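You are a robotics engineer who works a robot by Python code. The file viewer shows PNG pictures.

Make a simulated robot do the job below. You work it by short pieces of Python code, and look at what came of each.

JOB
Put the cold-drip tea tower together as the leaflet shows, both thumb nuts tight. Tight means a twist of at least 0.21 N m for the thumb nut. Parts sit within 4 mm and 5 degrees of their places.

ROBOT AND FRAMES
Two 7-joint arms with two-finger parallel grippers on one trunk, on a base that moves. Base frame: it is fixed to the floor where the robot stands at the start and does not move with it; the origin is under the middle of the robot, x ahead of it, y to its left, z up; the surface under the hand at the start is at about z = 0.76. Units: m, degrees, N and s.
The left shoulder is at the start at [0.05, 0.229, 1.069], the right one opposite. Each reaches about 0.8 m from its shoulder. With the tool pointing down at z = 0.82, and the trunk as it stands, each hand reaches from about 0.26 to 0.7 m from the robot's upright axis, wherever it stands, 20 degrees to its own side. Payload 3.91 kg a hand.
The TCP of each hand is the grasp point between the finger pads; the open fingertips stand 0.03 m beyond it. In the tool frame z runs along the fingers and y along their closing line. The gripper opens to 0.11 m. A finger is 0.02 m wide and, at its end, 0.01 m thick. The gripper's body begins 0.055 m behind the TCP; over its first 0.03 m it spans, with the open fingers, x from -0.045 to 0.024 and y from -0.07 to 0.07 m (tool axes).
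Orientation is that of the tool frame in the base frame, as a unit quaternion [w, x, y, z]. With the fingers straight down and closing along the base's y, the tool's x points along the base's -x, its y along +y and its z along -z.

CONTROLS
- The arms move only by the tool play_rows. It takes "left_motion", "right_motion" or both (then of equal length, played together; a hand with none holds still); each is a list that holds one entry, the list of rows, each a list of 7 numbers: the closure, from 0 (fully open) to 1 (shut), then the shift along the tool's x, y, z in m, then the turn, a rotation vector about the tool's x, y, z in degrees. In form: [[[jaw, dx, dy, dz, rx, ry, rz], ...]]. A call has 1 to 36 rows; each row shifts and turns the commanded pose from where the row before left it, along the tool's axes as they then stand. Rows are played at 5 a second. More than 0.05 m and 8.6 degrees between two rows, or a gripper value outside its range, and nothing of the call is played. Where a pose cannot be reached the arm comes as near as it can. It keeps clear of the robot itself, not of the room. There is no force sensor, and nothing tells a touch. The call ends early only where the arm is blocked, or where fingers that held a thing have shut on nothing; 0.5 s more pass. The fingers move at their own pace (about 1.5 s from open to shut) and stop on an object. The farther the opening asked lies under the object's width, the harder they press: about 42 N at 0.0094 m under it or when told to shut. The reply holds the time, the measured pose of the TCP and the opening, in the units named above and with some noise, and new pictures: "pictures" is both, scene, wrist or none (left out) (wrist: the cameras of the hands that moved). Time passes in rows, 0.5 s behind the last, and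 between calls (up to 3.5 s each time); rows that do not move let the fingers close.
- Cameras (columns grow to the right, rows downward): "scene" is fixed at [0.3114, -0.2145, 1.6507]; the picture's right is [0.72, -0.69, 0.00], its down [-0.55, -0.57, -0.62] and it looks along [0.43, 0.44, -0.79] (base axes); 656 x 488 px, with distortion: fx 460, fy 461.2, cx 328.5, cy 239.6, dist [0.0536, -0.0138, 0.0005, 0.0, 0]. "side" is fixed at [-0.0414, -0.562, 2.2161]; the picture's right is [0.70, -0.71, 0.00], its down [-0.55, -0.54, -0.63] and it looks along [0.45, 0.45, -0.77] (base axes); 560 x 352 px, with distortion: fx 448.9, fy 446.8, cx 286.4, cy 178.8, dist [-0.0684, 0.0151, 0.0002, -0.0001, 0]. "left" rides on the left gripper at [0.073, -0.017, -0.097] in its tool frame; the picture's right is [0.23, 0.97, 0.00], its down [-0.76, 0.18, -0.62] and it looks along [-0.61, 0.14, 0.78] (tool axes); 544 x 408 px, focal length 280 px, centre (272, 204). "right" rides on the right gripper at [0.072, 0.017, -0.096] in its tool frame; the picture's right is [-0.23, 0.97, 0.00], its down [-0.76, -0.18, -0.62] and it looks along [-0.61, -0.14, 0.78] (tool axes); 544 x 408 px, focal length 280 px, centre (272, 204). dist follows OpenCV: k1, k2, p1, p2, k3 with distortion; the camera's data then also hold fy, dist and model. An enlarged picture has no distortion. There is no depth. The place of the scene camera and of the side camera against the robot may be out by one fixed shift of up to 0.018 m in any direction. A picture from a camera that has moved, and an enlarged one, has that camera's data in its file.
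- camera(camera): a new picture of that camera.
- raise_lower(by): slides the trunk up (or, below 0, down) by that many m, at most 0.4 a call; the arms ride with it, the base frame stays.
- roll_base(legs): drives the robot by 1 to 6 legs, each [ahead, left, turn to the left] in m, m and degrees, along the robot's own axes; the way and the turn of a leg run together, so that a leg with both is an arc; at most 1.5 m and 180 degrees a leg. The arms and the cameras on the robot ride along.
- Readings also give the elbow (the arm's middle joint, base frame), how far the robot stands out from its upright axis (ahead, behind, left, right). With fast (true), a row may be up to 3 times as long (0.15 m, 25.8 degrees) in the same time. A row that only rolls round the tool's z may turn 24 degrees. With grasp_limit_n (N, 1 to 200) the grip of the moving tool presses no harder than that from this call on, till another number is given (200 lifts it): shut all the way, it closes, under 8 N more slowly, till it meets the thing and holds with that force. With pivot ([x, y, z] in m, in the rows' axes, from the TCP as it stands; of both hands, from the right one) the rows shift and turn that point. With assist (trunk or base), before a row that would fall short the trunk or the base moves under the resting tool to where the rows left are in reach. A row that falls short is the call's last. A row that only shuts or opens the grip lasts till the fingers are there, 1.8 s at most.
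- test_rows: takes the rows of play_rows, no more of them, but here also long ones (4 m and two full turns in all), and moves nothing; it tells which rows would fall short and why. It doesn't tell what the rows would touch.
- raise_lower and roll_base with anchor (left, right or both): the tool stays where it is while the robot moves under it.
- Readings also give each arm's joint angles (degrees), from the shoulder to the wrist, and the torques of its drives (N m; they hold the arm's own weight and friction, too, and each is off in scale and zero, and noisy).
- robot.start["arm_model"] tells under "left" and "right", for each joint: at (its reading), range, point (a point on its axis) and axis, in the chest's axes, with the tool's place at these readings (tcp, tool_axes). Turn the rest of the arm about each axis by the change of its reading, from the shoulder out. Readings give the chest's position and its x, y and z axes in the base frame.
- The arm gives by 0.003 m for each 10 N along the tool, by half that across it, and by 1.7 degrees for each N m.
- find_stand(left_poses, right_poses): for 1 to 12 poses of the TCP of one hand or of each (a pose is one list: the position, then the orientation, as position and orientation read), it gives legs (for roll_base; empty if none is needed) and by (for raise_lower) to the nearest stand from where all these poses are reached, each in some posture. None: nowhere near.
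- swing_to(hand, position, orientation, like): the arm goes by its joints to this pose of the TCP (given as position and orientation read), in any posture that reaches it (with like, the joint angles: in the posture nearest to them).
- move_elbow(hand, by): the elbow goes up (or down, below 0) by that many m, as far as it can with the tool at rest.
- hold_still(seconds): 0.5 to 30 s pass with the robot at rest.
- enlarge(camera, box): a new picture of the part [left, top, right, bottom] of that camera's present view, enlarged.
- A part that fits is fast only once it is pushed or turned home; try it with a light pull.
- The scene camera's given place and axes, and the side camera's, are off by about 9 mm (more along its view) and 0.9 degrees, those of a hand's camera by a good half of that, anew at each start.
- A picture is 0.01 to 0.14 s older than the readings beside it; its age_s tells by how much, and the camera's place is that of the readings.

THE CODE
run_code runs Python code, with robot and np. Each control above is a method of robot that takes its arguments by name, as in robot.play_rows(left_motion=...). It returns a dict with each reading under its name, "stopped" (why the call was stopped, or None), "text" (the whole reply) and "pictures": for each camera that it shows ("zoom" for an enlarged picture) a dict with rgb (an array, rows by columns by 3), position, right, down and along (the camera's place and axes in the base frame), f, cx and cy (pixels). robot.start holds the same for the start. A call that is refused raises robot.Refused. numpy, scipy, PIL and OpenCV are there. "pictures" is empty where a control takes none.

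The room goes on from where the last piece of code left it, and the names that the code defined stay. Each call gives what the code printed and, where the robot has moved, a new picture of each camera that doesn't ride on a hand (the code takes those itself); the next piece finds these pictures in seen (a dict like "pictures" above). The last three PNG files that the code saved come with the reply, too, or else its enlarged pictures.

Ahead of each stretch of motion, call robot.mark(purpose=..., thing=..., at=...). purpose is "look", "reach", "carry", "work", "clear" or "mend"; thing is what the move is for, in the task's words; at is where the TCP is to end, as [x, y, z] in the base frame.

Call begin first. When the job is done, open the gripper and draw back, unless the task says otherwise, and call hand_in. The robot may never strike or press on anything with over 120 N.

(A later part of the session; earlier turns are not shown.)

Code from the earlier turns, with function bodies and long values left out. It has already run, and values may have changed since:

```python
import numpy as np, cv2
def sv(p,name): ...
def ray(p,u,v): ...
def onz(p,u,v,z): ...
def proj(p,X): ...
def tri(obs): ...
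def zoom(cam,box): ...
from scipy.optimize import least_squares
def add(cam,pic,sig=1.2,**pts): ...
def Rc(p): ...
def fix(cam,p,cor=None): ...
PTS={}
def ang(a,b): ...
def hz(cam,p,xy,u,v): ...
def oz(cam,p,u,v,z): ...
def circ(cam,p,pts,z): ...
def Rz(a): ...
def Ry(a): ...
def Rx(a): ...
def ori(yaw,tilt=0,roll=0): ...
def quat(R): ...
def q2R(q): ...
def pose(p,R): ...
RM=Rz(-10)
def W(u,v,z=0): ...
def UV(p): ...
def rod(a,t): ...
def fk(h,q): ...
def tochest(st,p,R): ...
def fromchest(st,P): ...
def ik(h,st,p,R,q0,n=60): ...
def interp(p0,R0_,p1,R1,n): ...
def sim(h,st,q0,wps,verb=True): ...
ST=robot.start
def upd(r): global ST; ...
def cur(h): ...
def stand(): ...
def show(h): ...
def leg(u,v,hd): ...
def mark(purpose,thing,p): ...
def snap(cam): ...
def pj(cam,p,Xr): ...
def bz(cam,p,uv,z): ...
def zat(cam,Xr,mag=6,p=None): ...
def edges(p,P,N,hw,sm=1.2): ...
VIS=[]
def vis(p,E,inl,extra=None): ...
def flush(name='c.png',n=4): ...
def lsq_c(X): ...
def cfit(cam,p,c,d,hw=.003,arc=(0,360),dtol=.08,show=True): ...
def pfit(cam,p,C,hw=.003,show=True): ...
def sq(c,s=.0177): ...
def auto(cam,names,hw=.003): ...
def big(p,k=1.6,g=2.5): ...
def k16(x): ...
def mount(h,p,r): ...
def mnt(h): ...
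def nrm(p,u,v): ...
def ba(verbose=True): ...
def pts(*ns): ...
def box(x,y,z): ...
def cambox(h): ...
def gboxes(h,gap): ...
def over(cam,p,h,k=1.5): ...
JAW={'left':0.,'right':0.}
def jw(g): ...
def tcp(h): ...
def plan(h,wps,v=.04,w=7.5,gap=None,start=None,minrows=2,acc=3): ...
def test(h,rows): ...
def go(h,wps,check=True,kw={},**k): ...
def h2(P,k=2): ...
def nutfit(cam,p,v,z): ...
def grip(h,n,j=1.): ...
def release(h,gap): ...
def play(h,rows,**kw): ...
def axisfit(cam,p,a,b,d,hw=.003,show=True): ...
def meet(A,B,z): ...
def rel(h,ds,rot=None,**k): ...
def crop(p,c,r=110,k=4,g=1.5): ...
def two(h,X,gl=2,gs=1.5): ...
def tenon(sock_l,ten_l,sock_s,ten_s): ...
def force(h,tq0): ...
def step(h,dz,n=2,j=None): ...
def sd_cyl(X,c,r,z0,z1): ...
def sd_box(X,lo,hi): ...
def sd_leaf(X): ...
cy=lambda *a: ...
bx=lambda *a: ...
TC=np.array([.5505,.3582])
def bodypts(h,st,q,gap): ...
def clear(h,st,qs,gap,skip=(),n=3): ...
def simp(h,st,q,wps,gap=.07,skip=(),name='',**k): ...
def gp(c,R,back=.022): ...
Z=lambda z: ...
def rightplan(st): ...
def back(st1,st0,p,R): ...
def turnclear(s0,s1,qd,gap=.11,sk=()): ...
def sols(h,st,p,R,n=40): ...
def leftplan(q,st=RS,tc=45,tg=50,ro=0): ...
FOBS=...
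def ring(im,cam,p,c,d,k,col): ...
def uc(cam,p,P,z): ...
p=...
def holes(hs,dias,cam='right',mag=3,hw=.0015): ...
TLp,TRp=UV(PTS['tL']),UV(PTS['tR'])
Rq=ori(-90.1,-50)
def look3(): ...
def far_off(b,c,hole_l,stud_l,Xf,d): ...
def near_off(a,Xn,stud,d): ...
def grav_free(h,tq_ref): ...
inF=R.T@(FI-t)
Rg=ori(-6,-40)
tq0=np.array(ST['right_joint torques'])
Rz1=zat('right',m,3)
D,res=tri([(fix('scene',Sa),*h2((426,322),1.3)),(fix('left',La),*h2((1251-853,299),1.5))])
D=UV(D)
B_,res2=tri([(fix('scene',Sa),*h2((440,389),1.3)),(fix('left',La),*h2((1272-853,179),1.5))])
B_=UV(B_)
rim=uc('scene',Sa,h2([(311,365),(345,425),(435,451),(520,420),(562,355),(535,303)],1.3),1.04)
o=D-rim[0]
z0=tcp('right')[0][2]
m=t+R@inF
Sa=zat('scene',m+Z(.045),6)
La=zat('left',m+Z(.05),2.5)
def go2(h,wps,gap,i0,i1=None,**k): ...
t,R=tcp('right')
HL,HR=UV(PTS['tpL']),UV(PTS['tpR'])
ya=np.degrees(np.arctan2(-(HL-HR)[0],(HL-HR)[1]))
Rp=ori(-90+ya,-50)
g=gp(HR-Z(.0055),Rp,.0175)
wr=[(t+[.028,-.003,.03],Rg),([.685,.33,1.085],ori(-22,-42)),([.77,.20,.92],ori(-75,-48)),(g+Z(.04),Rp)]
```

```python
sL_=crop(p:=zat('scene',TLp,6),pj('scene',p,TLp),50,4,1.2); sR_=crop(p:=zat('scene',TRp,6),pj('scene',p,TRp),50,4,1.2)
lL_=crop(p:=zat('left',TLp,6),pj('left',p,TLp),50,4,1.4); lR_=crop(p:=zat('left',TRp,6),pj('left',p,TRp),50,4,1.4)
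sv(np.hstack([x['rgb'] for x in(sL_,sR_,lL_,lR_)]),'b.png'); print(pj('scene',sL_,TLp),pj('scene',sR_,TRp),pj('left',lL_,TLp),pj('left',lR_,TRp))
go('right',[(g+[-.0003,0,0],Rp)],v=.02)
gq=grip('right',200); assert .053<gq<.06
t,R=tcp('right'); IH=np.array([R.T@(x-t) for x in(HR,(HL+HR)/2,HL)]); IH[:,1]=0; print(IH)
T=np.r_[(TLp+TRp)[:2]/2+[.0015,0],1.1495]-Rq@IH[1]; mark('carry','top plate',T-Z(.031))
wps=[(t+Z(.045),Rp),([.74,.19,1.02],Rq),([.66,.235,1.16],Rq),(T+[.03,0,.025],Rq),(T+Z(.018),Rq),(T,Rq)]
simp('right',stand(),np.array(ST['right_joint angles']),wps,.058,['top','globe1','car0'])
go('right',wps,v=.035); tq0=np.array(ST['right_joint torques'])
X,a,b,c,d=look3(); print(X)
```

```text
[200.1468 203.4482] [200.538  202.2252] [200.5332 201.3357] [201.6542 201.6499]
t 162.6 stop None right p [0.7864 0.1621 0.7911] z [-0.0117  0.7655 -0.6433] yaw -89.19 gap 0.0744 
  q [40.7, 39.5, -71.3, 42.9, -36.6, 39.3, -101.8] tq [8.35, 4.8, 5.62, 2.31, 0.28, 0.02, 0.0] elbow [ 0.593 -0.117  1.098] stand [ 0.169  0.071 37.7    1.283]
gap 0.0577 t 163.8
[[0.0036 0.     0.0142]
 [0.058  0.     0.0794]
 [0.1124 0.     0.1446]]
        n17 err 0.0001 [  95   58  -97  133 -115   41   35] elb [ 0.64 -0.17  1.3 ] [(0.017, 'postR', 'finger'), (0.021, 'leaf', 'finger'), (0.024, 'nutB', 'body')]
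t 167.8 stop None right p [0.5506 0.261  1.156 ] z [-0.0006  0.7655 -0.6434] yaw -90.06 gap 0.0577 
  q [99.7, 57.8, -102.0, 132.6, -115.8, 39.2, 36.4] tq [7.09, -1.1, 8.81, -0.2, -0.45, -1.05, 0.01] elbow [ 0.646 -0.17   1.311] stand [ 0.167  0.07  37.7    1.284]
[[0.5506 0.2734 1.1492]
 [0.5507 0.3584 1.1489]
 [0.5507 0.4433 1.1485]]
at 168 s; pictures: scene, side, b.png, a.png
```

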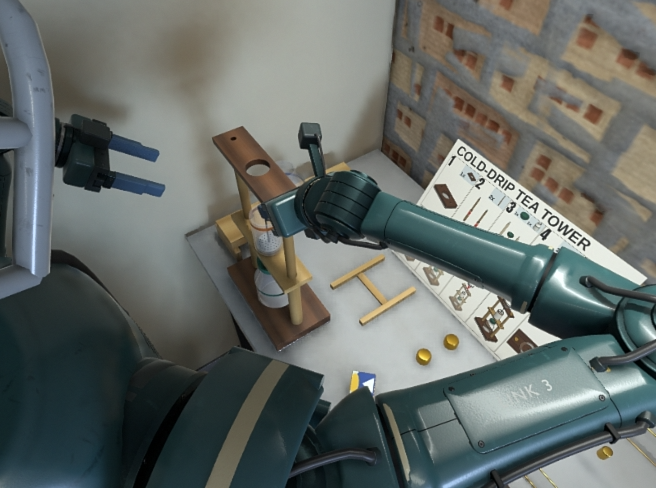

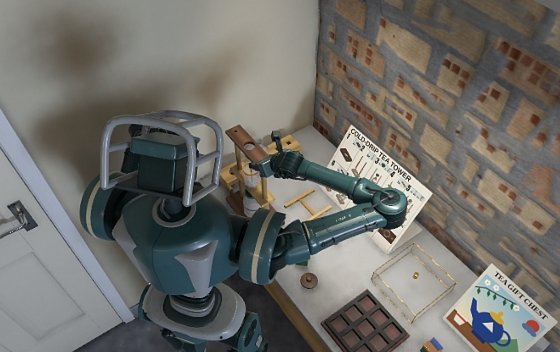

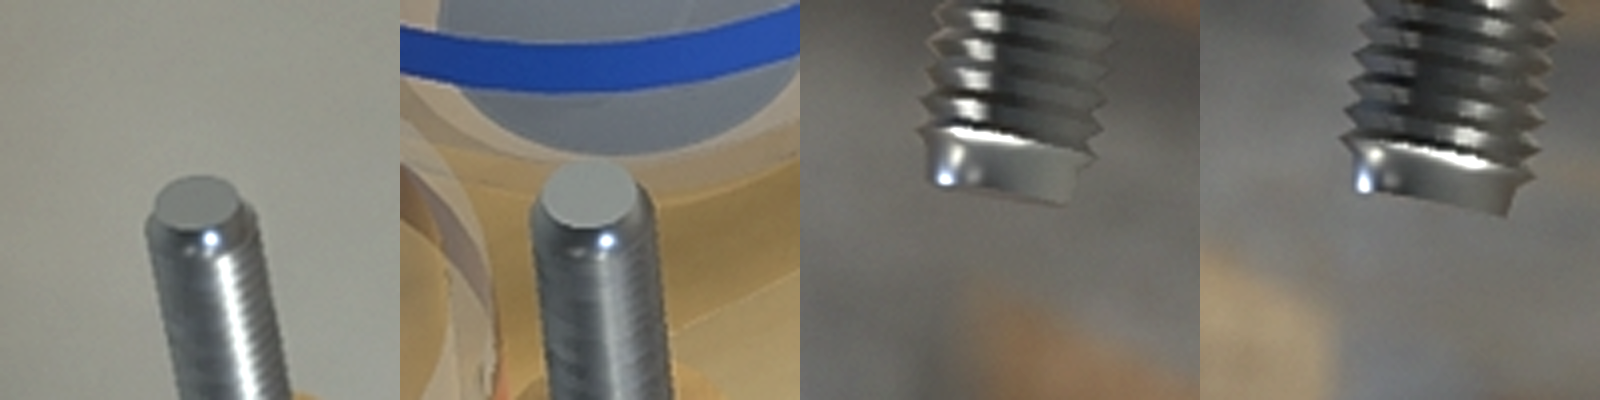

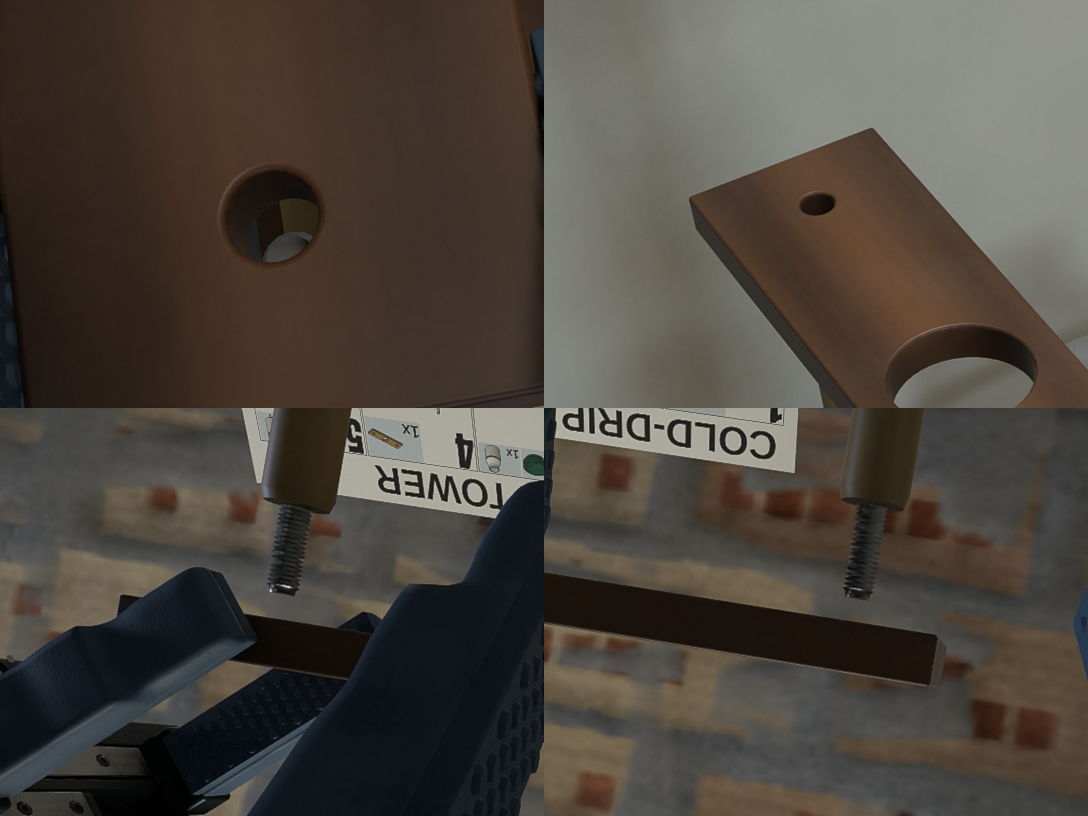

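```python
TLp=bz('scene',sL_,(196,201),1.1295); TRp=bz('scene',sR_,(190,193),1.1295); print(TLp,TRp)
print(UV(tri([(fix('scene',sL_),196,201),(fix('left',lL_),200,193)])[0]),UV(tri([(fix('scene',sR_),190,193),(fix('left',lR_),233,205)])[0]))
sh=pj('left',c,TLp)-[857-544,598-408]
Pc,res=tri([(fix('scene',b),690-544+56,197+40),(fix('left',c),*(np.array([930-544,686-408])+sh))]); Pc=UV(Pc); print('corner',Pc,res)
ch,dd,n=cfit('scene',b,np.r_[X[2][:2],Pc[2]],.01,hw=.002,show=False); of=ch-TLp; print('far',of*1000,dd,n)
on=near_off(a,X[0],(288,257),.0104)
```

```text
[0.5499 0.4435 1.1295] [0.5496 0.2733 1.1295]
[0.5498 0.4432 1.1294] [0.5498 0.2736 1.1294]
corner [0.5228 0.4665 1.148 ] [0.00010834058356580195, 0.00010834058356570178]
far [ 1.3729  0.3455 18.5238] 0.009831378701569726 72
near hole [0.5503 0.2722 1.1492] 0.0099 52 stud [0.5483 0.2726 1.1295] off mm [ 2.   -0.48 19.7 ]
at 168 s; pictures: none, as the robot has not moved
```

```python
z0=tcp('right')[0][2]
rel('right',[[-.00165,.00015,-.004],[-.00165,.00015,-.0115]],v=.005); print(force('right',tq0),tcp('right')[0][2]-z0)
X,a,b,c,d=look3(); print(X)
```

```text
t 169.2 stop None right p [0.5507 0.261  1.1447] z [ 0.0008  0.7648 -0.6443] yaw -90.09 gap 0.0577 
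  q [97.8, 57.6, -102.2, 132.7, -118.7, 38.7, 37.4] tq [6.9, -1.17, 8.59, -0.12, -0.49, -1.2, 0.01] elbow [ 0.644 -0.169  1.303] stand [ 0.167  0.07  37.7    1.284]
[-0.4  1.5 -0.7] -0.010750740064866093
[[0.5507 0.274  1.1384]
 [0.5509 0.359  1.1381]
 [0.5511 0.4439 1.1378]]
at 169 s; pictures: scene, side, a.png
```

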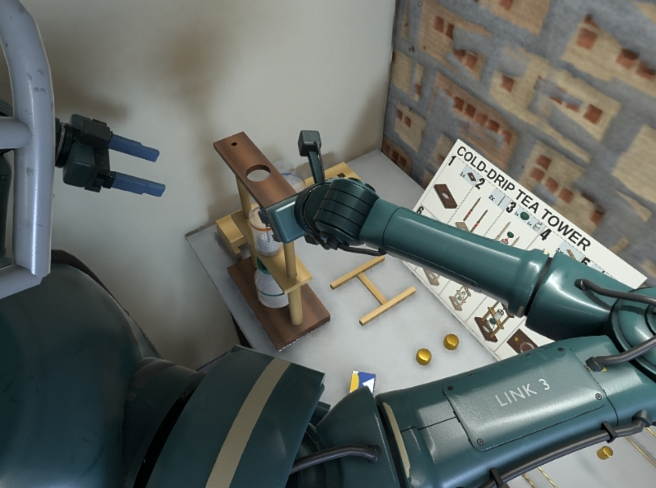

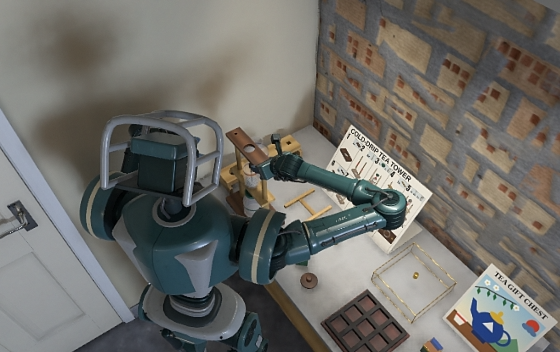

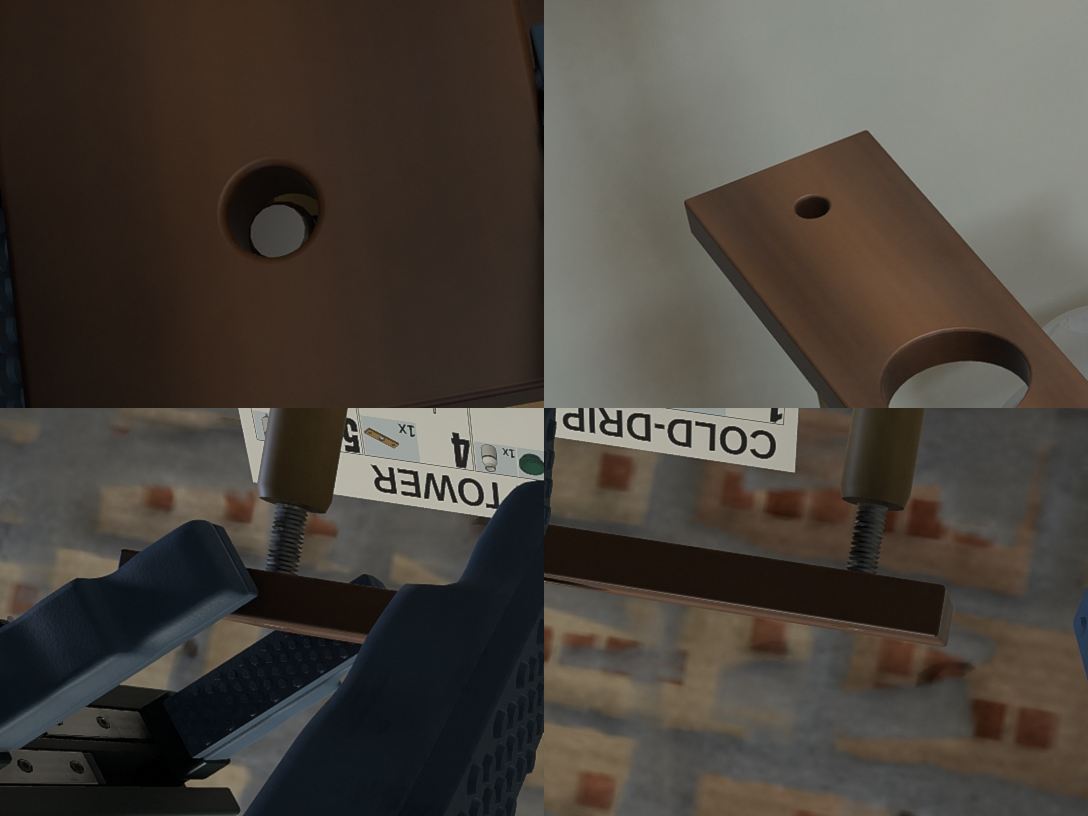

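```python
ch,dd,n=cfit('scene',b,np.r_[X[2][:2],1.1365],.01,hw=.002,show=False); of=ch-TLp; print('far',of*1000)
on=near_off(a,X[0],(277,231),.0104); o=(on+of)/2; assert np.linalg.norm(o[:2])<.0015
z0=tcp('right')[0][2]; tq0=np.array(ST['right_joint torques'])
rel('right',[[-o[0]*.7,-o[1]*.7,-.005],[-o[0]*.7,-o[1]*.7,-.0188]],v=.006); print(force('right',tq0),tcp('right')[0][2]-z0)
X,a,b,c,d=look3(); print(X)
```

```text
far [0.7689 0.5742 7.    ]
near hole [0.5505 0.2734 1.1384] 0.0101 49 stud [0.5492 0.2737 1.1295] off mm [ 1.26 -0.34  8.95]
t 170.7 stop None right p [0.5495 0.261  1.1262] z [ 0.0045  0.7648 -0.6442] yaw -90.31 gap 0.0577 
  q [94.2, 57.4, -102.6, 132.5, -123.7, 37.9, 39.2] tq [7.04, -1.04, 8.61, 0.61, -0.46, -1.17, 0.02] elbow [ 0.649 -0.165  1.292] stand [ 0.167  0.07  37.7    1.284]
[-0.7 -2.5  1.3] -0.019224845753978315
[[0.5496 0.2745 1.1192]
 [0.5498 0.3594 1.1189]
 [0.5501 0.4443 1.1186]]
at 171 s; pictures: scene, side, a.png
```

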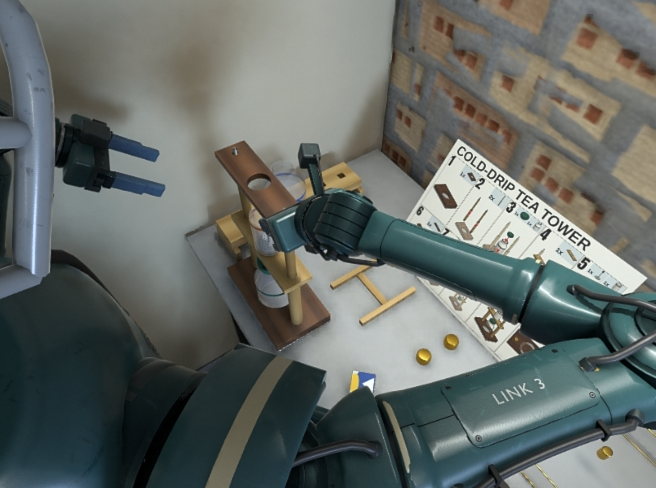

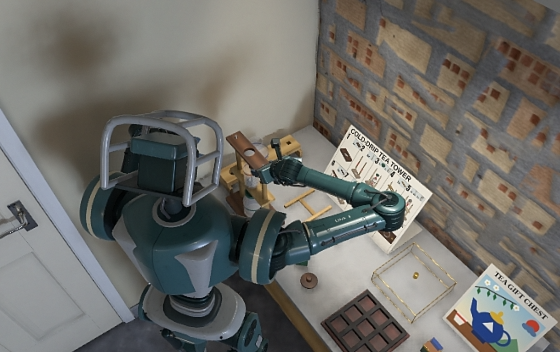

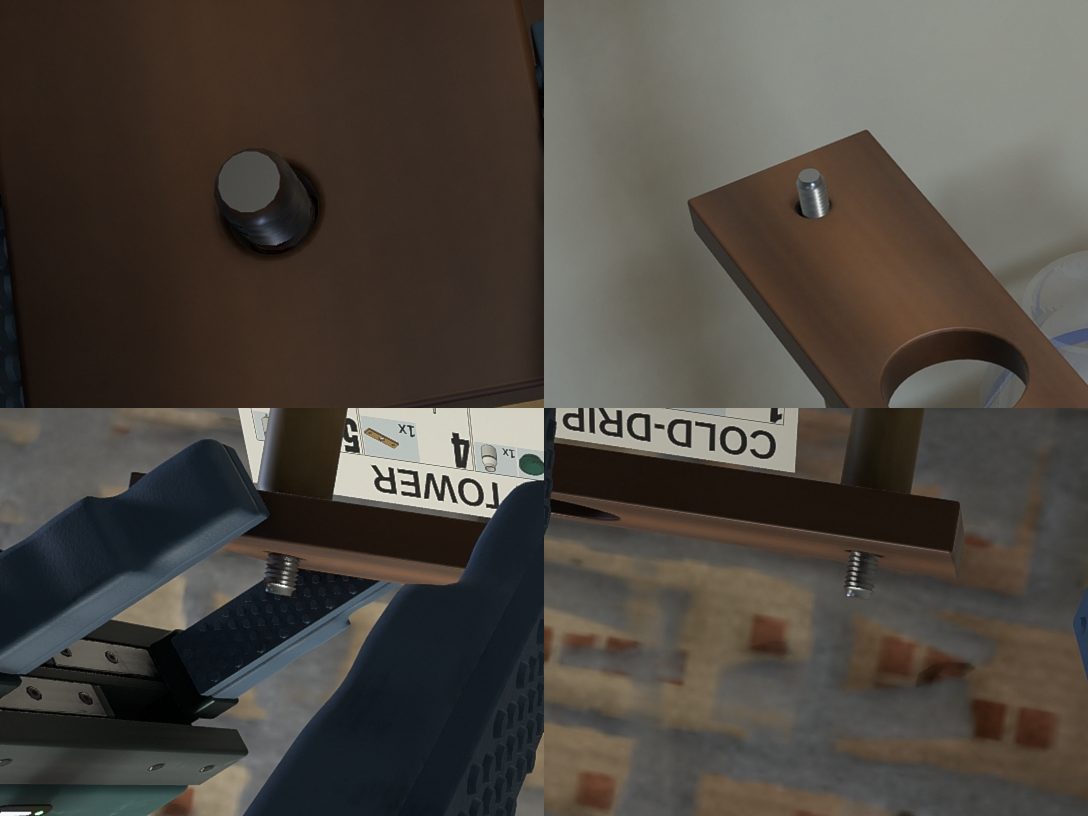

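```python
mark('clear','top plate',[.55,.2,1.15])
release('right',.072); t,R=tcp('right')
NA=UV(PTS['nA']); Rt=ori(-20); g=np.r_[NA[:2],.7945]
wr=[(t+[0,-.058,.015],Rq),([.64,.14,1.07],ori(-65,-34)),(g+Z(.075),Rt),(g+Z(.03),Rt)]
simp('right',stand(),np.array(ST['right_joint angles']),wr,.07,['globe1','car0','cup0','filt0','plates'])
mark('reach','thumb nut',g)
go2('right',wr,.044,5)
def nutpic(c,name='a.png'):
    p=zat('right',c,4.5); sv(big(p,2,1.7),name); return p
Rn1=nutpic(NA)
Sa=zat('scene',np.r_[TC,1.1185],4); print(cfit('scene',Sa,np.r_[TC,1.1185],.0395,show=False)); sv(Sa,'b.png')
```

```text
gap 0.0715 t 171.3
        n17 err 0.0001 [  76   49 -122   81  -94   47  -86] elb [ 0.65 -0.13  1.22] [(0.005, 'top', 'finger'), (0.023, 'postR', 'finger'), (0.025, 'nutA', 'finger')]
t 175.1 stop None right p [0.7248 0.07   0.8255] z [-0.002   0.0002 -1.    ] yaw -20.38 gap 0.0445 
  q [76.7, 49.9, -123.0, 82.4, -94.6, 46.3, -84.8] tq [8.34, 1.13, 6.56, 0.07, -0.18, -0.24, 0.03] elbow [ 0.646 -0.135  1.224] stand [ 0.169  0.07  37.7    1.282]
(array([0.5487, 0.357 , 1.1185]), np.float64(0.039267579957939246), 69)
at 175 s; pictures: scene, side, a.png, b.png
```

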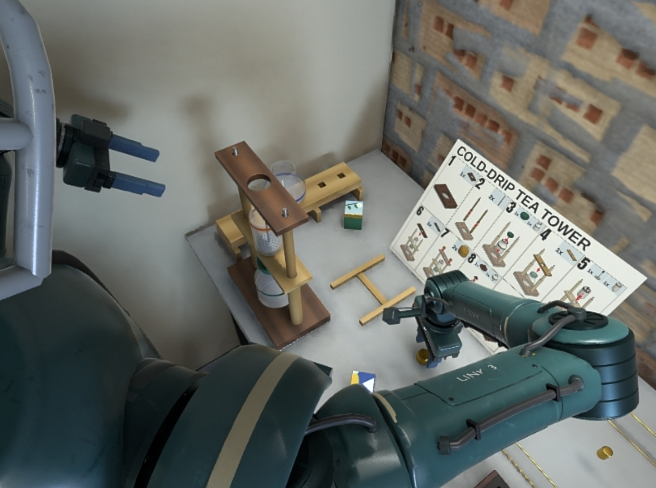

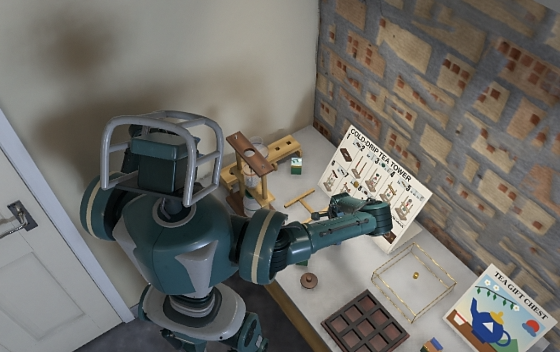

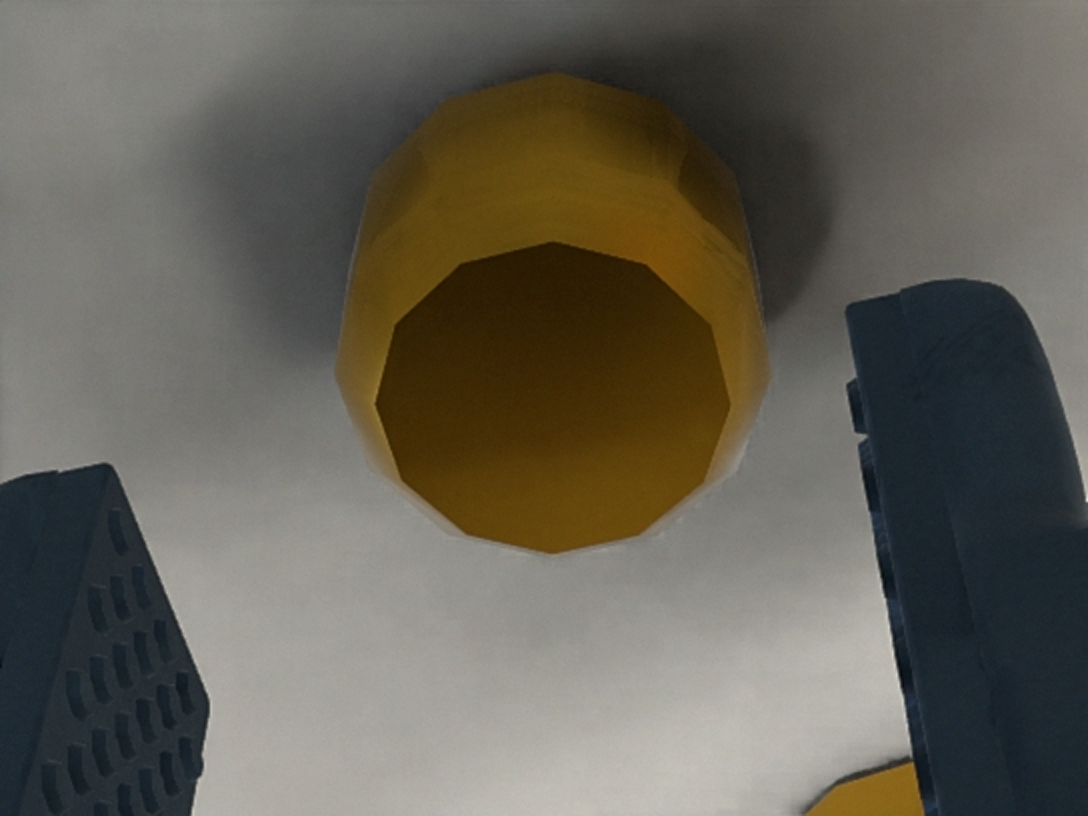

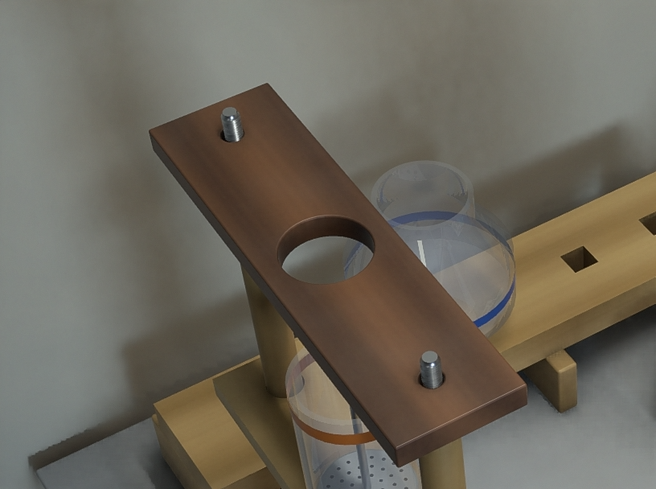

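```python
import inspect
def camtool(h,p):
    mp,mR=mnt(h); R=Rc(p)@mR.T; return UV(p['position']-R@mp),RM.T@R
def intool(h,p,X): t,R=camtool(h,p); return R.T@(np.array(X)-t)
FOBS+=[('right',Rn1,1,-1,.0445,*h2((111,460))),('right',Rn1,-1,-1,.0445,*h2((213,706))),('right',Rn1,1,1,.0445,*h2((844,302)))]
v=h2([(553,241),(646,264),(711,324),(731,404),(706,481),(639,535),(553,553),(468,535),(401,480),(376,402),(395,324),(460,263)])
c,d,ph=nutfit('right',Rn1,v,NA[2]); add('right',Rn1,sig=1.5,nA=pj('right',Rn1,c))
ba(); print(mnt('right')[0],mnt('left')[0]); pts('nA','nB','tL','tR')
NA=UV(PTS['nA']); c,d,ph=nutfit('right',Rn1,v,NA[2]); print(c,d,ph,'in tool',intool('right',Rn1,c))
print('foot',[uc('right',Rn1,h2([(372,175),(443,101),(553,71),(661,100),(736,176)]),z) for z in(.759,.761)])
```

```text
outliers []
finger/x res [-0.5  1.  -0.7  0.3 -0.  -0.2 -0.4  0.7 -0.3  0.   0.8  1.2 -0.3  0.8 -0.5 -1.9  0.3  0.2  0.2 -0.4 -0.2  0.3  0.2 -0.3 -0.6  0.  -0.  -0.5 -0.8 -0.6  0.1
  0.1  0.8 -2.   0.  -0.2  0.2  0.7  0.  -0.3  0.2 -0.3  0.3  1.  -0.3  0.1  0.2 -3.6 -0.8 -1.1 -1.3 -1.6  0.  -1.6  0.8  1.1] FP [0.01   0.0006 0.0294]
scene [-0.4  6.8  4.3] [ 1.01 -0.21 -0.29]
side [-8.4  1.5 -6.3] [ 0.54  0.1  -0.06]
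left [ 2.7  0.6 -7.8] [-0.03  0.3   0.44]
right [  3.4  -2.6 -13.6] [-0.08 -0.08  0.33]
sd sR [0.0003 0.0003 0.0006] view noise max [0.0006 0.0007 0.001  0.0018 0.0016 0.0012]
[ 0.0726  0.0173 -0.0956] [ 0.0728 -0.0168 -0.0965]
nA [0.7257 0.0717 0.7811]; nB [0.7945 0.0657 0.7811]; tL [0.55   0.4429 1.1299]; tR [0.5497 0.2722 1.1299]
[0.7256 0.0722 0.7811] 0.02398901142898189 10.93182403386421 in tool [-0.0006  0.0027  0.0435]
foot [(array([0.7263, 0.0718, 0.759 ]), 0.0301), (array([0.7255, 0.0723, 0.761 ]), 0.0297)]
at 175 s; pictures: none, as the robot has not moved
```

```python
e=intool('right',Rn1,c); t,R=tcp('right'); dxy=(R@e)[:2]
rel('right',[[*dxy,-.012],[*dxy,.7945-t[2]]],rot=[0,0,1.2],v=.015)
def nutauto(p,c,ph):
    a=np.radians(ph+15+30*np.arange(12)); C=np.array(c)+.012*np.c_[np.cos(a),np.sin(a),0*a]
    C=pfit('right',p,C,hw=.0012); cc,r=lsq_c(C[:,:2]); return np.r_[cc,c[2]],2*r
t,R=camtool('right',snap('right')); Rn2=nutpic(np.r_[t[:2],NA[2]])
print(pj('right',Rn2,np.r_[t[:2],NA[2]])*2)
```

```text
t 176.4 stop None right p [0.726  0.0721 0.7921] z [-0.0022 -0.0018 -1.    ] yaw -19.18 gap 0.0445 
  q [72.0, 46.3, -122.2, 75.9, -93.2, 43.4, -88.2] tq [8.55, 1.42, 6.07, -0.09, -0.11, -0.24, 0.0] elbow [ 0.644 -0.118  1.201] stand [ 0.169  0.07  37.7    1.282]
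[540.5984 409.0545]
at 176 s; pictures: scene, side, a.png
```

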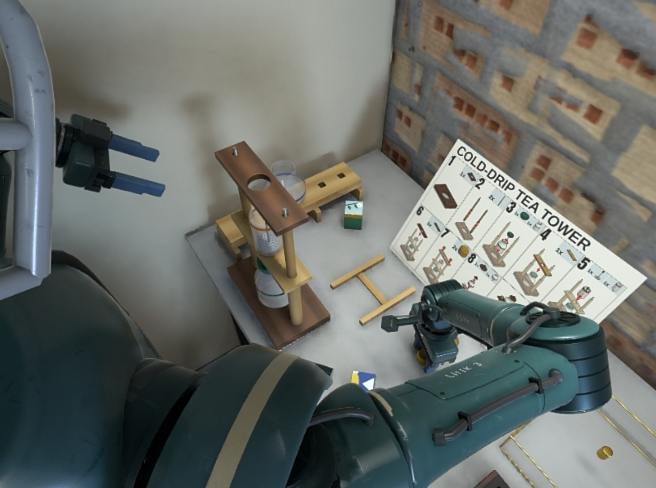

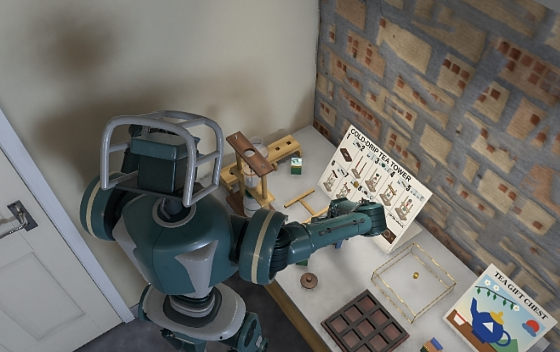

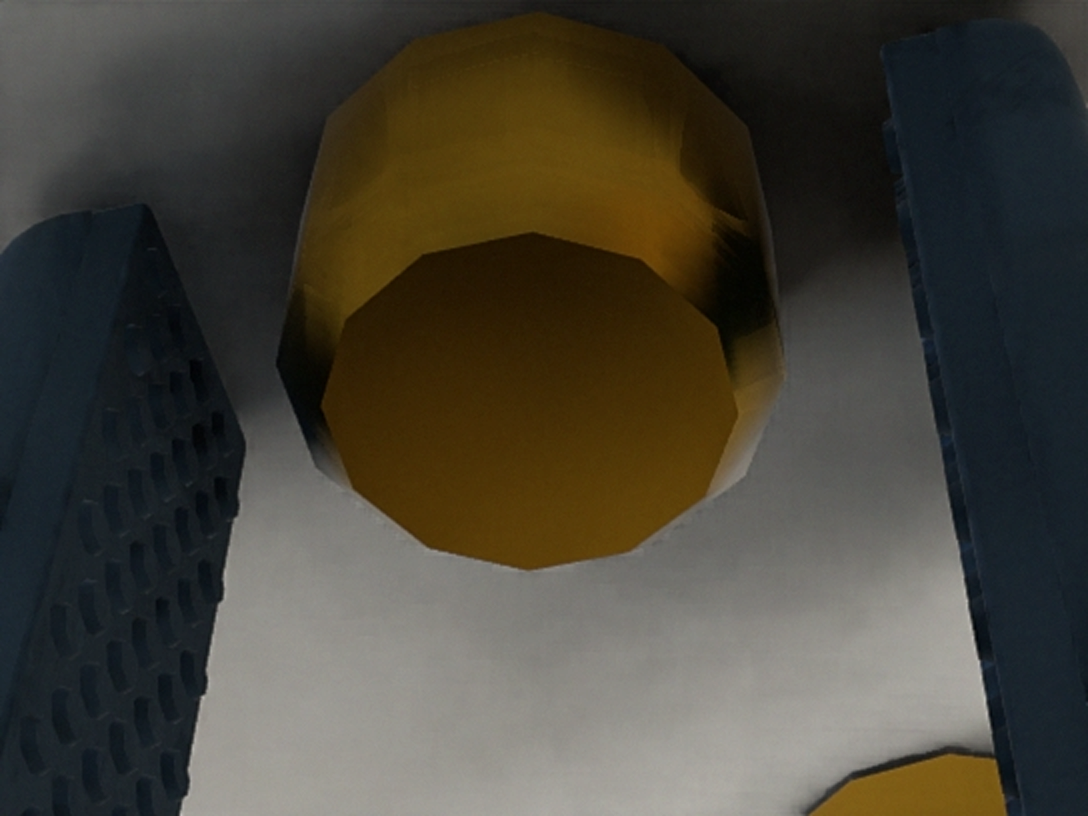

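```python
from scipy.optimize import brentq
def nut3d(p,v,zlo,zhi):
    z=brentq(lambda z:nutfit('right',p,v,z)[1]-.024,zlo,zhi); c,d,ph=nutfit('right',p,v,z); return c,ph
v=h2([(533,232),(640,259),(717,324),(738,411),(707,494),(629,552),(528,570),(428,548),(351,488),(322,403),(346,318),(424,254)])
c,ph=nut3d(Rn2,v,.77,.79); e=intool('right',Rn2,c); print(c,ph,e); assert np.linalg.norm(e[:2])<.0012
gq=grip('right',22); assert .026<gq<.032
def nutin(zguess=None):
    "nut top centre in the tool frame, by edge fit"
    p0=snap('right'); t,R=camtool('right',p0); c=t+R@(EN if zguess is None else zguess); p=zat('right',c,4.5); ph=np.degrees(np.arctan2(R[1,1],R[0,1]))
    a=np.radians(ph+15+30*np.arange(12)); C=pfit('right',p,c+.012*np.c_[np.cos(a),np.sin(a),0*a],hw=.0008); v=pj('right',p,C)
    c2,ph2=nut3d(p,v,c[2]-.02,c[2]+.02); return intool('right',p,c2),round((ph2-ph+15)%30-15,1),p
EN=e*[1,0,1]; print(nutin()[:2])
sL_=crop(p:=zat('scene',TLp,6),pj('scene',p,TLp),50,4,1.2); sR_=crop(p:=zat('scene',TRp,6),pj('scene',p,TRp),50,4,1.2)
lL_=crop(p:=zat('left',TLp,6),pj('left',p,TLp),50,4,1.4); lR_=crop(p:=zat('left',TRp,6),pj('left',p,TRp),50,4,1.4)
sv(np.hstack([x['rgb'] for x in(sL_,sR_,lL_,lR_)]),'b.png')
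t,R=tcp('right'); NH=.0208; T=np.r_[TLp[:2],1.1295+NH+EN[2]]
wr=[(t+Z(.05),R),([.68,.20,1.15],ori(25)),([.585,.38,1.205],ori(55)),(T+Z(.03),ori(62)),(T+Z(.008),ori(62))]
simp('right',stand(),np.array(ST['right_joint angles']),wr,.03,['globe1','car0','cup0','filt0','plates','nutA']); flush()
```

```text
[0.7261 0.0712 0.7818] 10.803874079209788 [ 0.0006 -0.0005  0.0125]
gap 0.0286 t 177.6
(array([ 0.0007, -0.    ,  0.0134]), np.float64(-0.0))
        n20 err 0.0001 [ 104   -6 -100   52  -71   90 -148] elb [0.55 0.14 1.36] [(0.001, 'top', 'finger'), (0.012, 'postL', 'finger'), (0.039, 'nutB', 'finger')]
at 178 s; pictures: scene, side, b.png, c.png
```

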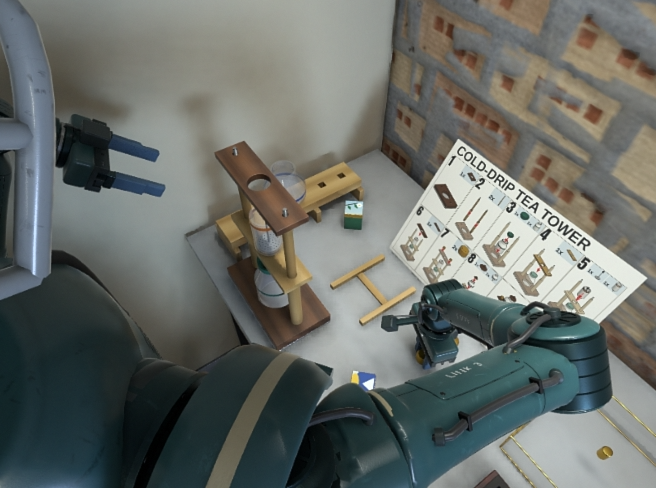

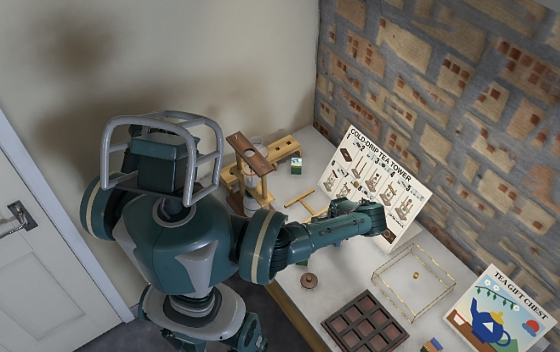

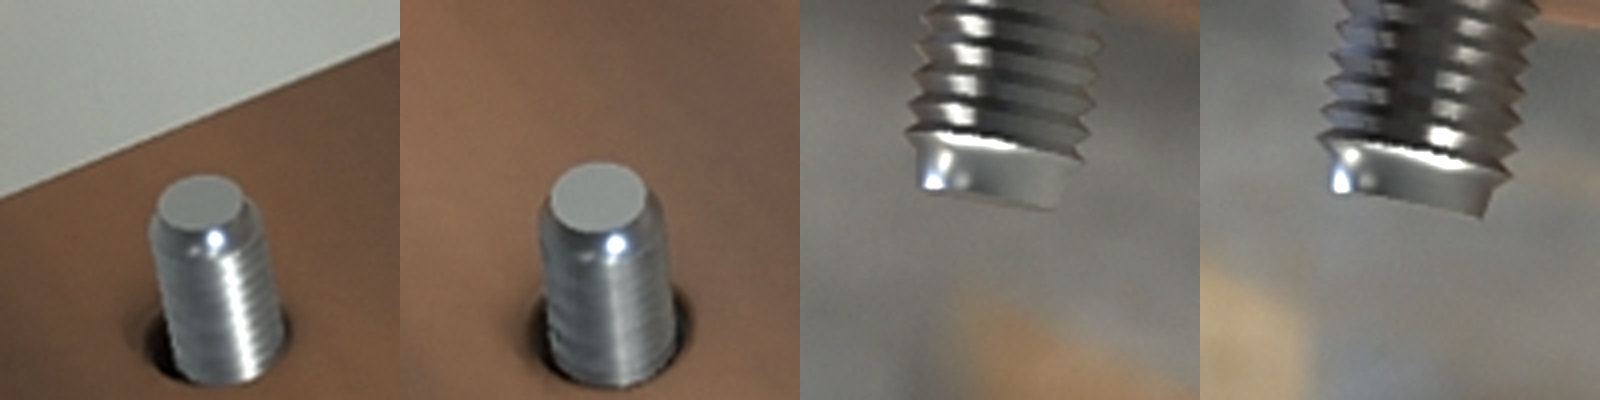

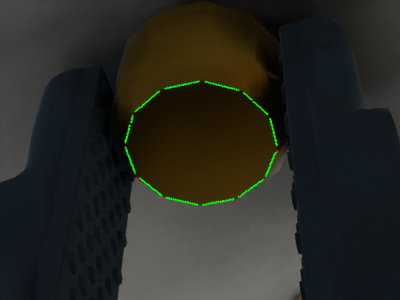

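```python
EN=np.array([.0007,0,.013]); Rs=ori(76); T=np.r_[TLp[:2],1.1295+NH]-Rs@EN
mark('carry','thumb nut',T)
go('right',[(t+Z(.05),R),([.68,.20,1.15],ori(32)),([.585,.38,1.205],ori(68)),(T+Z(.03),Rs),(T+Z(.008),Rs)]); tq0=np.array(ST['right_joint torques'])
def look4(S):
    a=zat('right',S+Z(.012),3); b=zat('scene',S+Z(.01),6); c=zat('left',S+Z(.01),5)
    b=crop(b,pj('scene',b,S+Z(.01)),153,2,1.3); a=crop(a,(272,204),204,1.5,1.6); c=crop(c,(272,204),204,1.5,1.5)
    sv(np.hstack([a['rgb'],b['rgb'],c['rgb']]),'a.png'); return a,b,c
a,b,c=look4(TLp); print(nutin()[:2]); VIS.clear()
```

```text
t 182.0 stop None right p [0.5473 0.4441 1.1708] z [ 0.0015  0.0014 -1.    ] yaw 76.01 gap 0.0286 
  q [103.7, -5.8, -98.7, 51.8, -73.3, 90.6, -161.4] tq [11.14, 1.79, 6.52, -2.12, -0.18, -0.23, 0.03] elbow [0.554 0.143 1.35 ] stand [ 0.169  0.07  37.7    1.282]
(array([ 0.0007, -0.0001,  0.0133]), np.float64(-0.1))
at 182 s; pictures: scene, side, a.png
```

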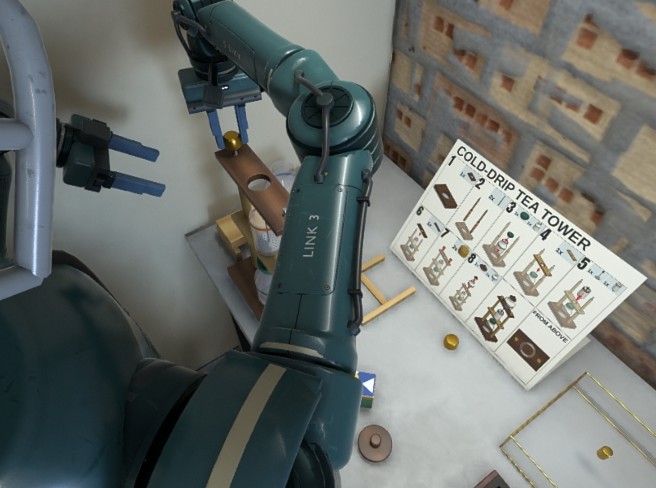

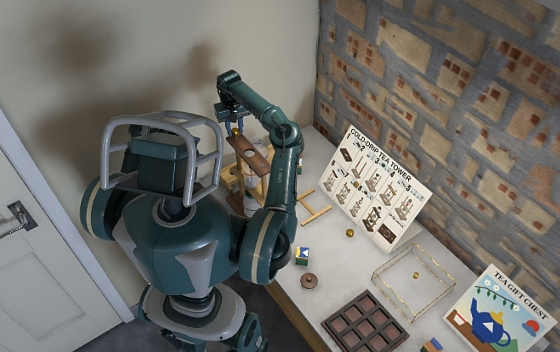

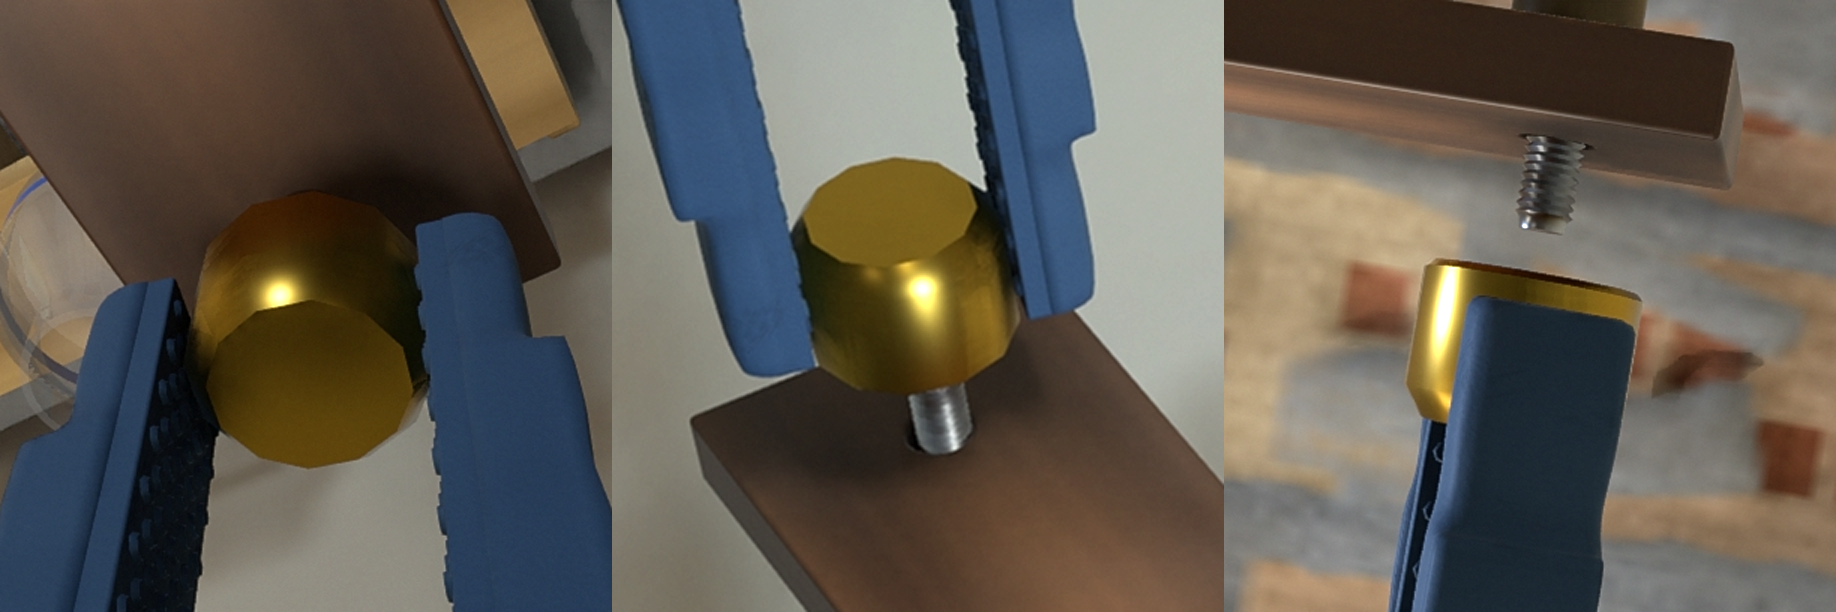

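```python
def nutoff(S,b,c,top_s,bot_l,stud_l,zs=None):
    sh=pj('left',c,S if zs is None else np.r_[S[:2],zs])-stud_l
    s=least_squares(lambda x:np.r_[pj('scene',b,x+Z(NH))-top_s,pj('left',c,x)-(np.array(bot_l)+sh)],S+Z(.005),x_scale=.001); print('off mm',((s.x-S)*1000).round(2),'res',s.fun.round(1)); return s.x-S
o=nutoff(TLp,b,c,(279,210),(310,281),(317,231))
rel('right',[[-o[0],-o[1],-.003],[-o[0],-o[1],.0015-o[2]]],v=.004); tq0=np.array(ST['right_joint torques'])
a,b,c=look4(TLp)
```

```text
off mm [-1.08  0.25  6.7 ] res [-0.3 -1.1 -0.5 -1. ]
t 183.1 stop None right p [0.5502 0.4431 1.1651] z [ 0.0029  0.0027 -1.    ] yaw 76.01 gap 0.0286 
  q [103.2, -5.5, -98.9, 52.2, -73.5, 90.1, -161.4] tq [11.06, 0.72, 6.71, -2.83, -0.15, -0.19, -0.04] elbow [0.557 0.144 1.352] stand [ 0.169  0.07  37.7    1.282]
at 183 s; pictures: scene, side, a.png
```

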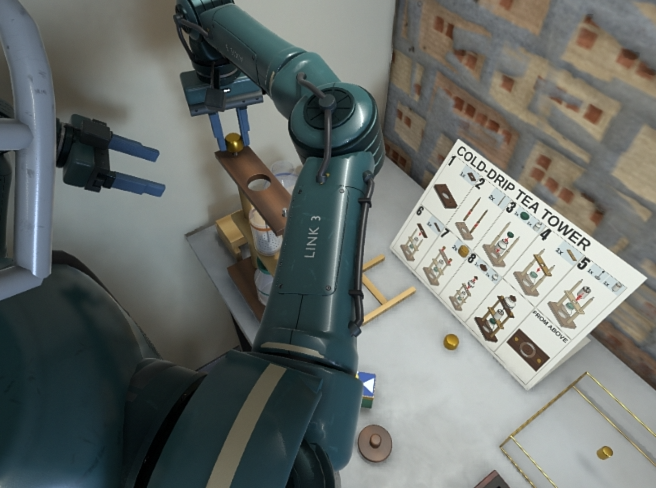

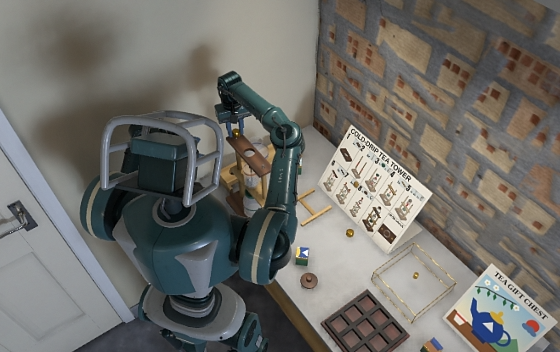

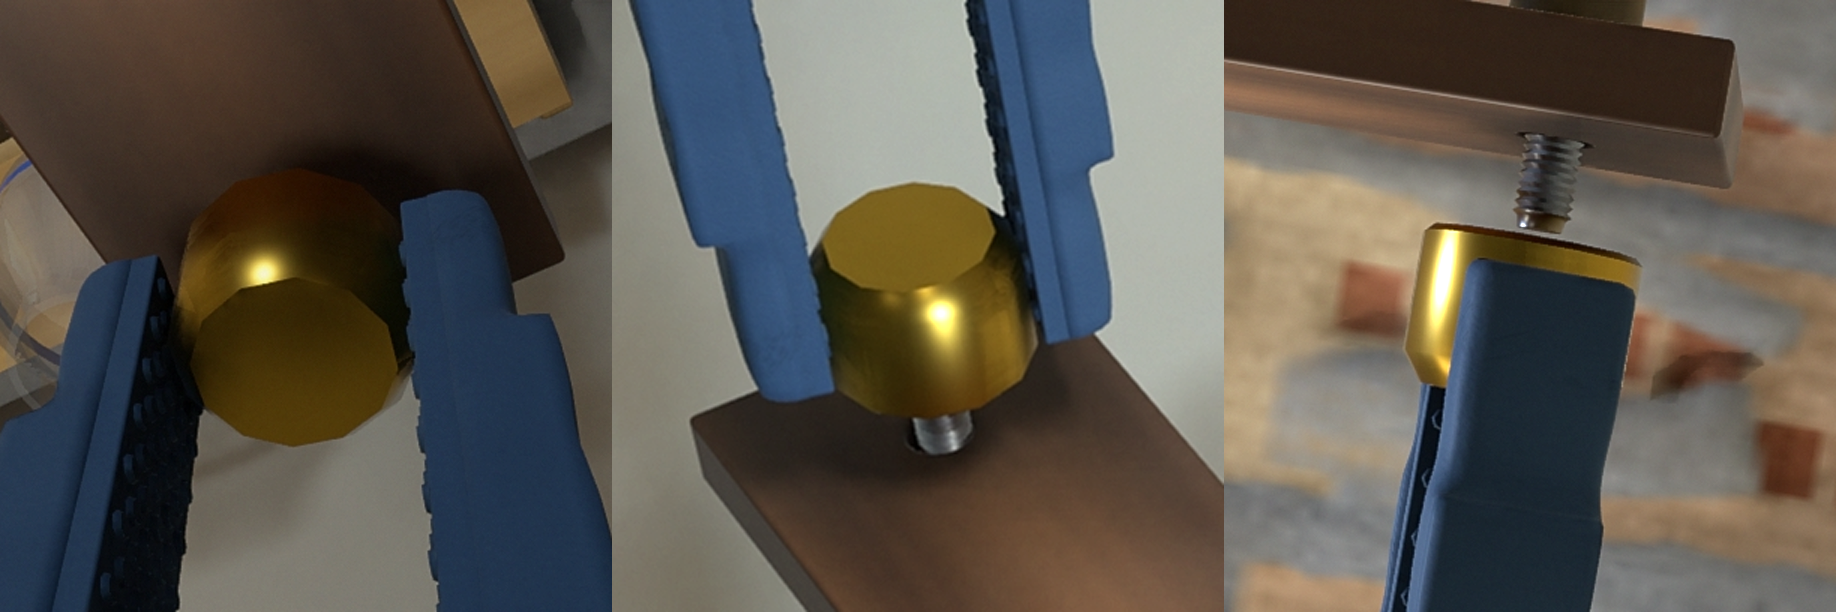

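```python
o=nutoff(TLp,b,c,(909-612,236),((1424+1642)/2-1224,(226+266)/2),(1539-1224,229)); assert np.linalg.norm(o[:2])<.0012
z0=tcp('right')[0][2]
rel('right',[[-o[0]*.6,-o[1]*.6,-.001],[-o[0]*.6,-o[1]*.6,-.004-o[2]]],v=.003); print(force('right',tq0),tcp('right')[0][2]-z0,-.004-o[2])
a,b,c=look4(TLp)
```

```text
off mm [ 0.44 -0.59  2.17] res [-0.4 -1.5 -0.7 -1.4]
t 184.2 stop None right p [0.5499 0.4441 1.1594] z [ 0.0015  0.0014 -1.    ] yaw 76.01 gap 0.0286 
  q [102.6, -5.5, -99.2, 52.3, -73.9, 89.5, -161.3] tq [11.39, 1.5, 6.75, -1.88, -0.13, -0.21, 0.01] elbow [0.555 0.14  1.347] stand [ 0.169  0.07  37.7    1.282]
[-0.3 -0.2  0.1] -0.006310964847597411 -0.0061675547401556195
at 184 s; pictures: scene, side, a.png
```

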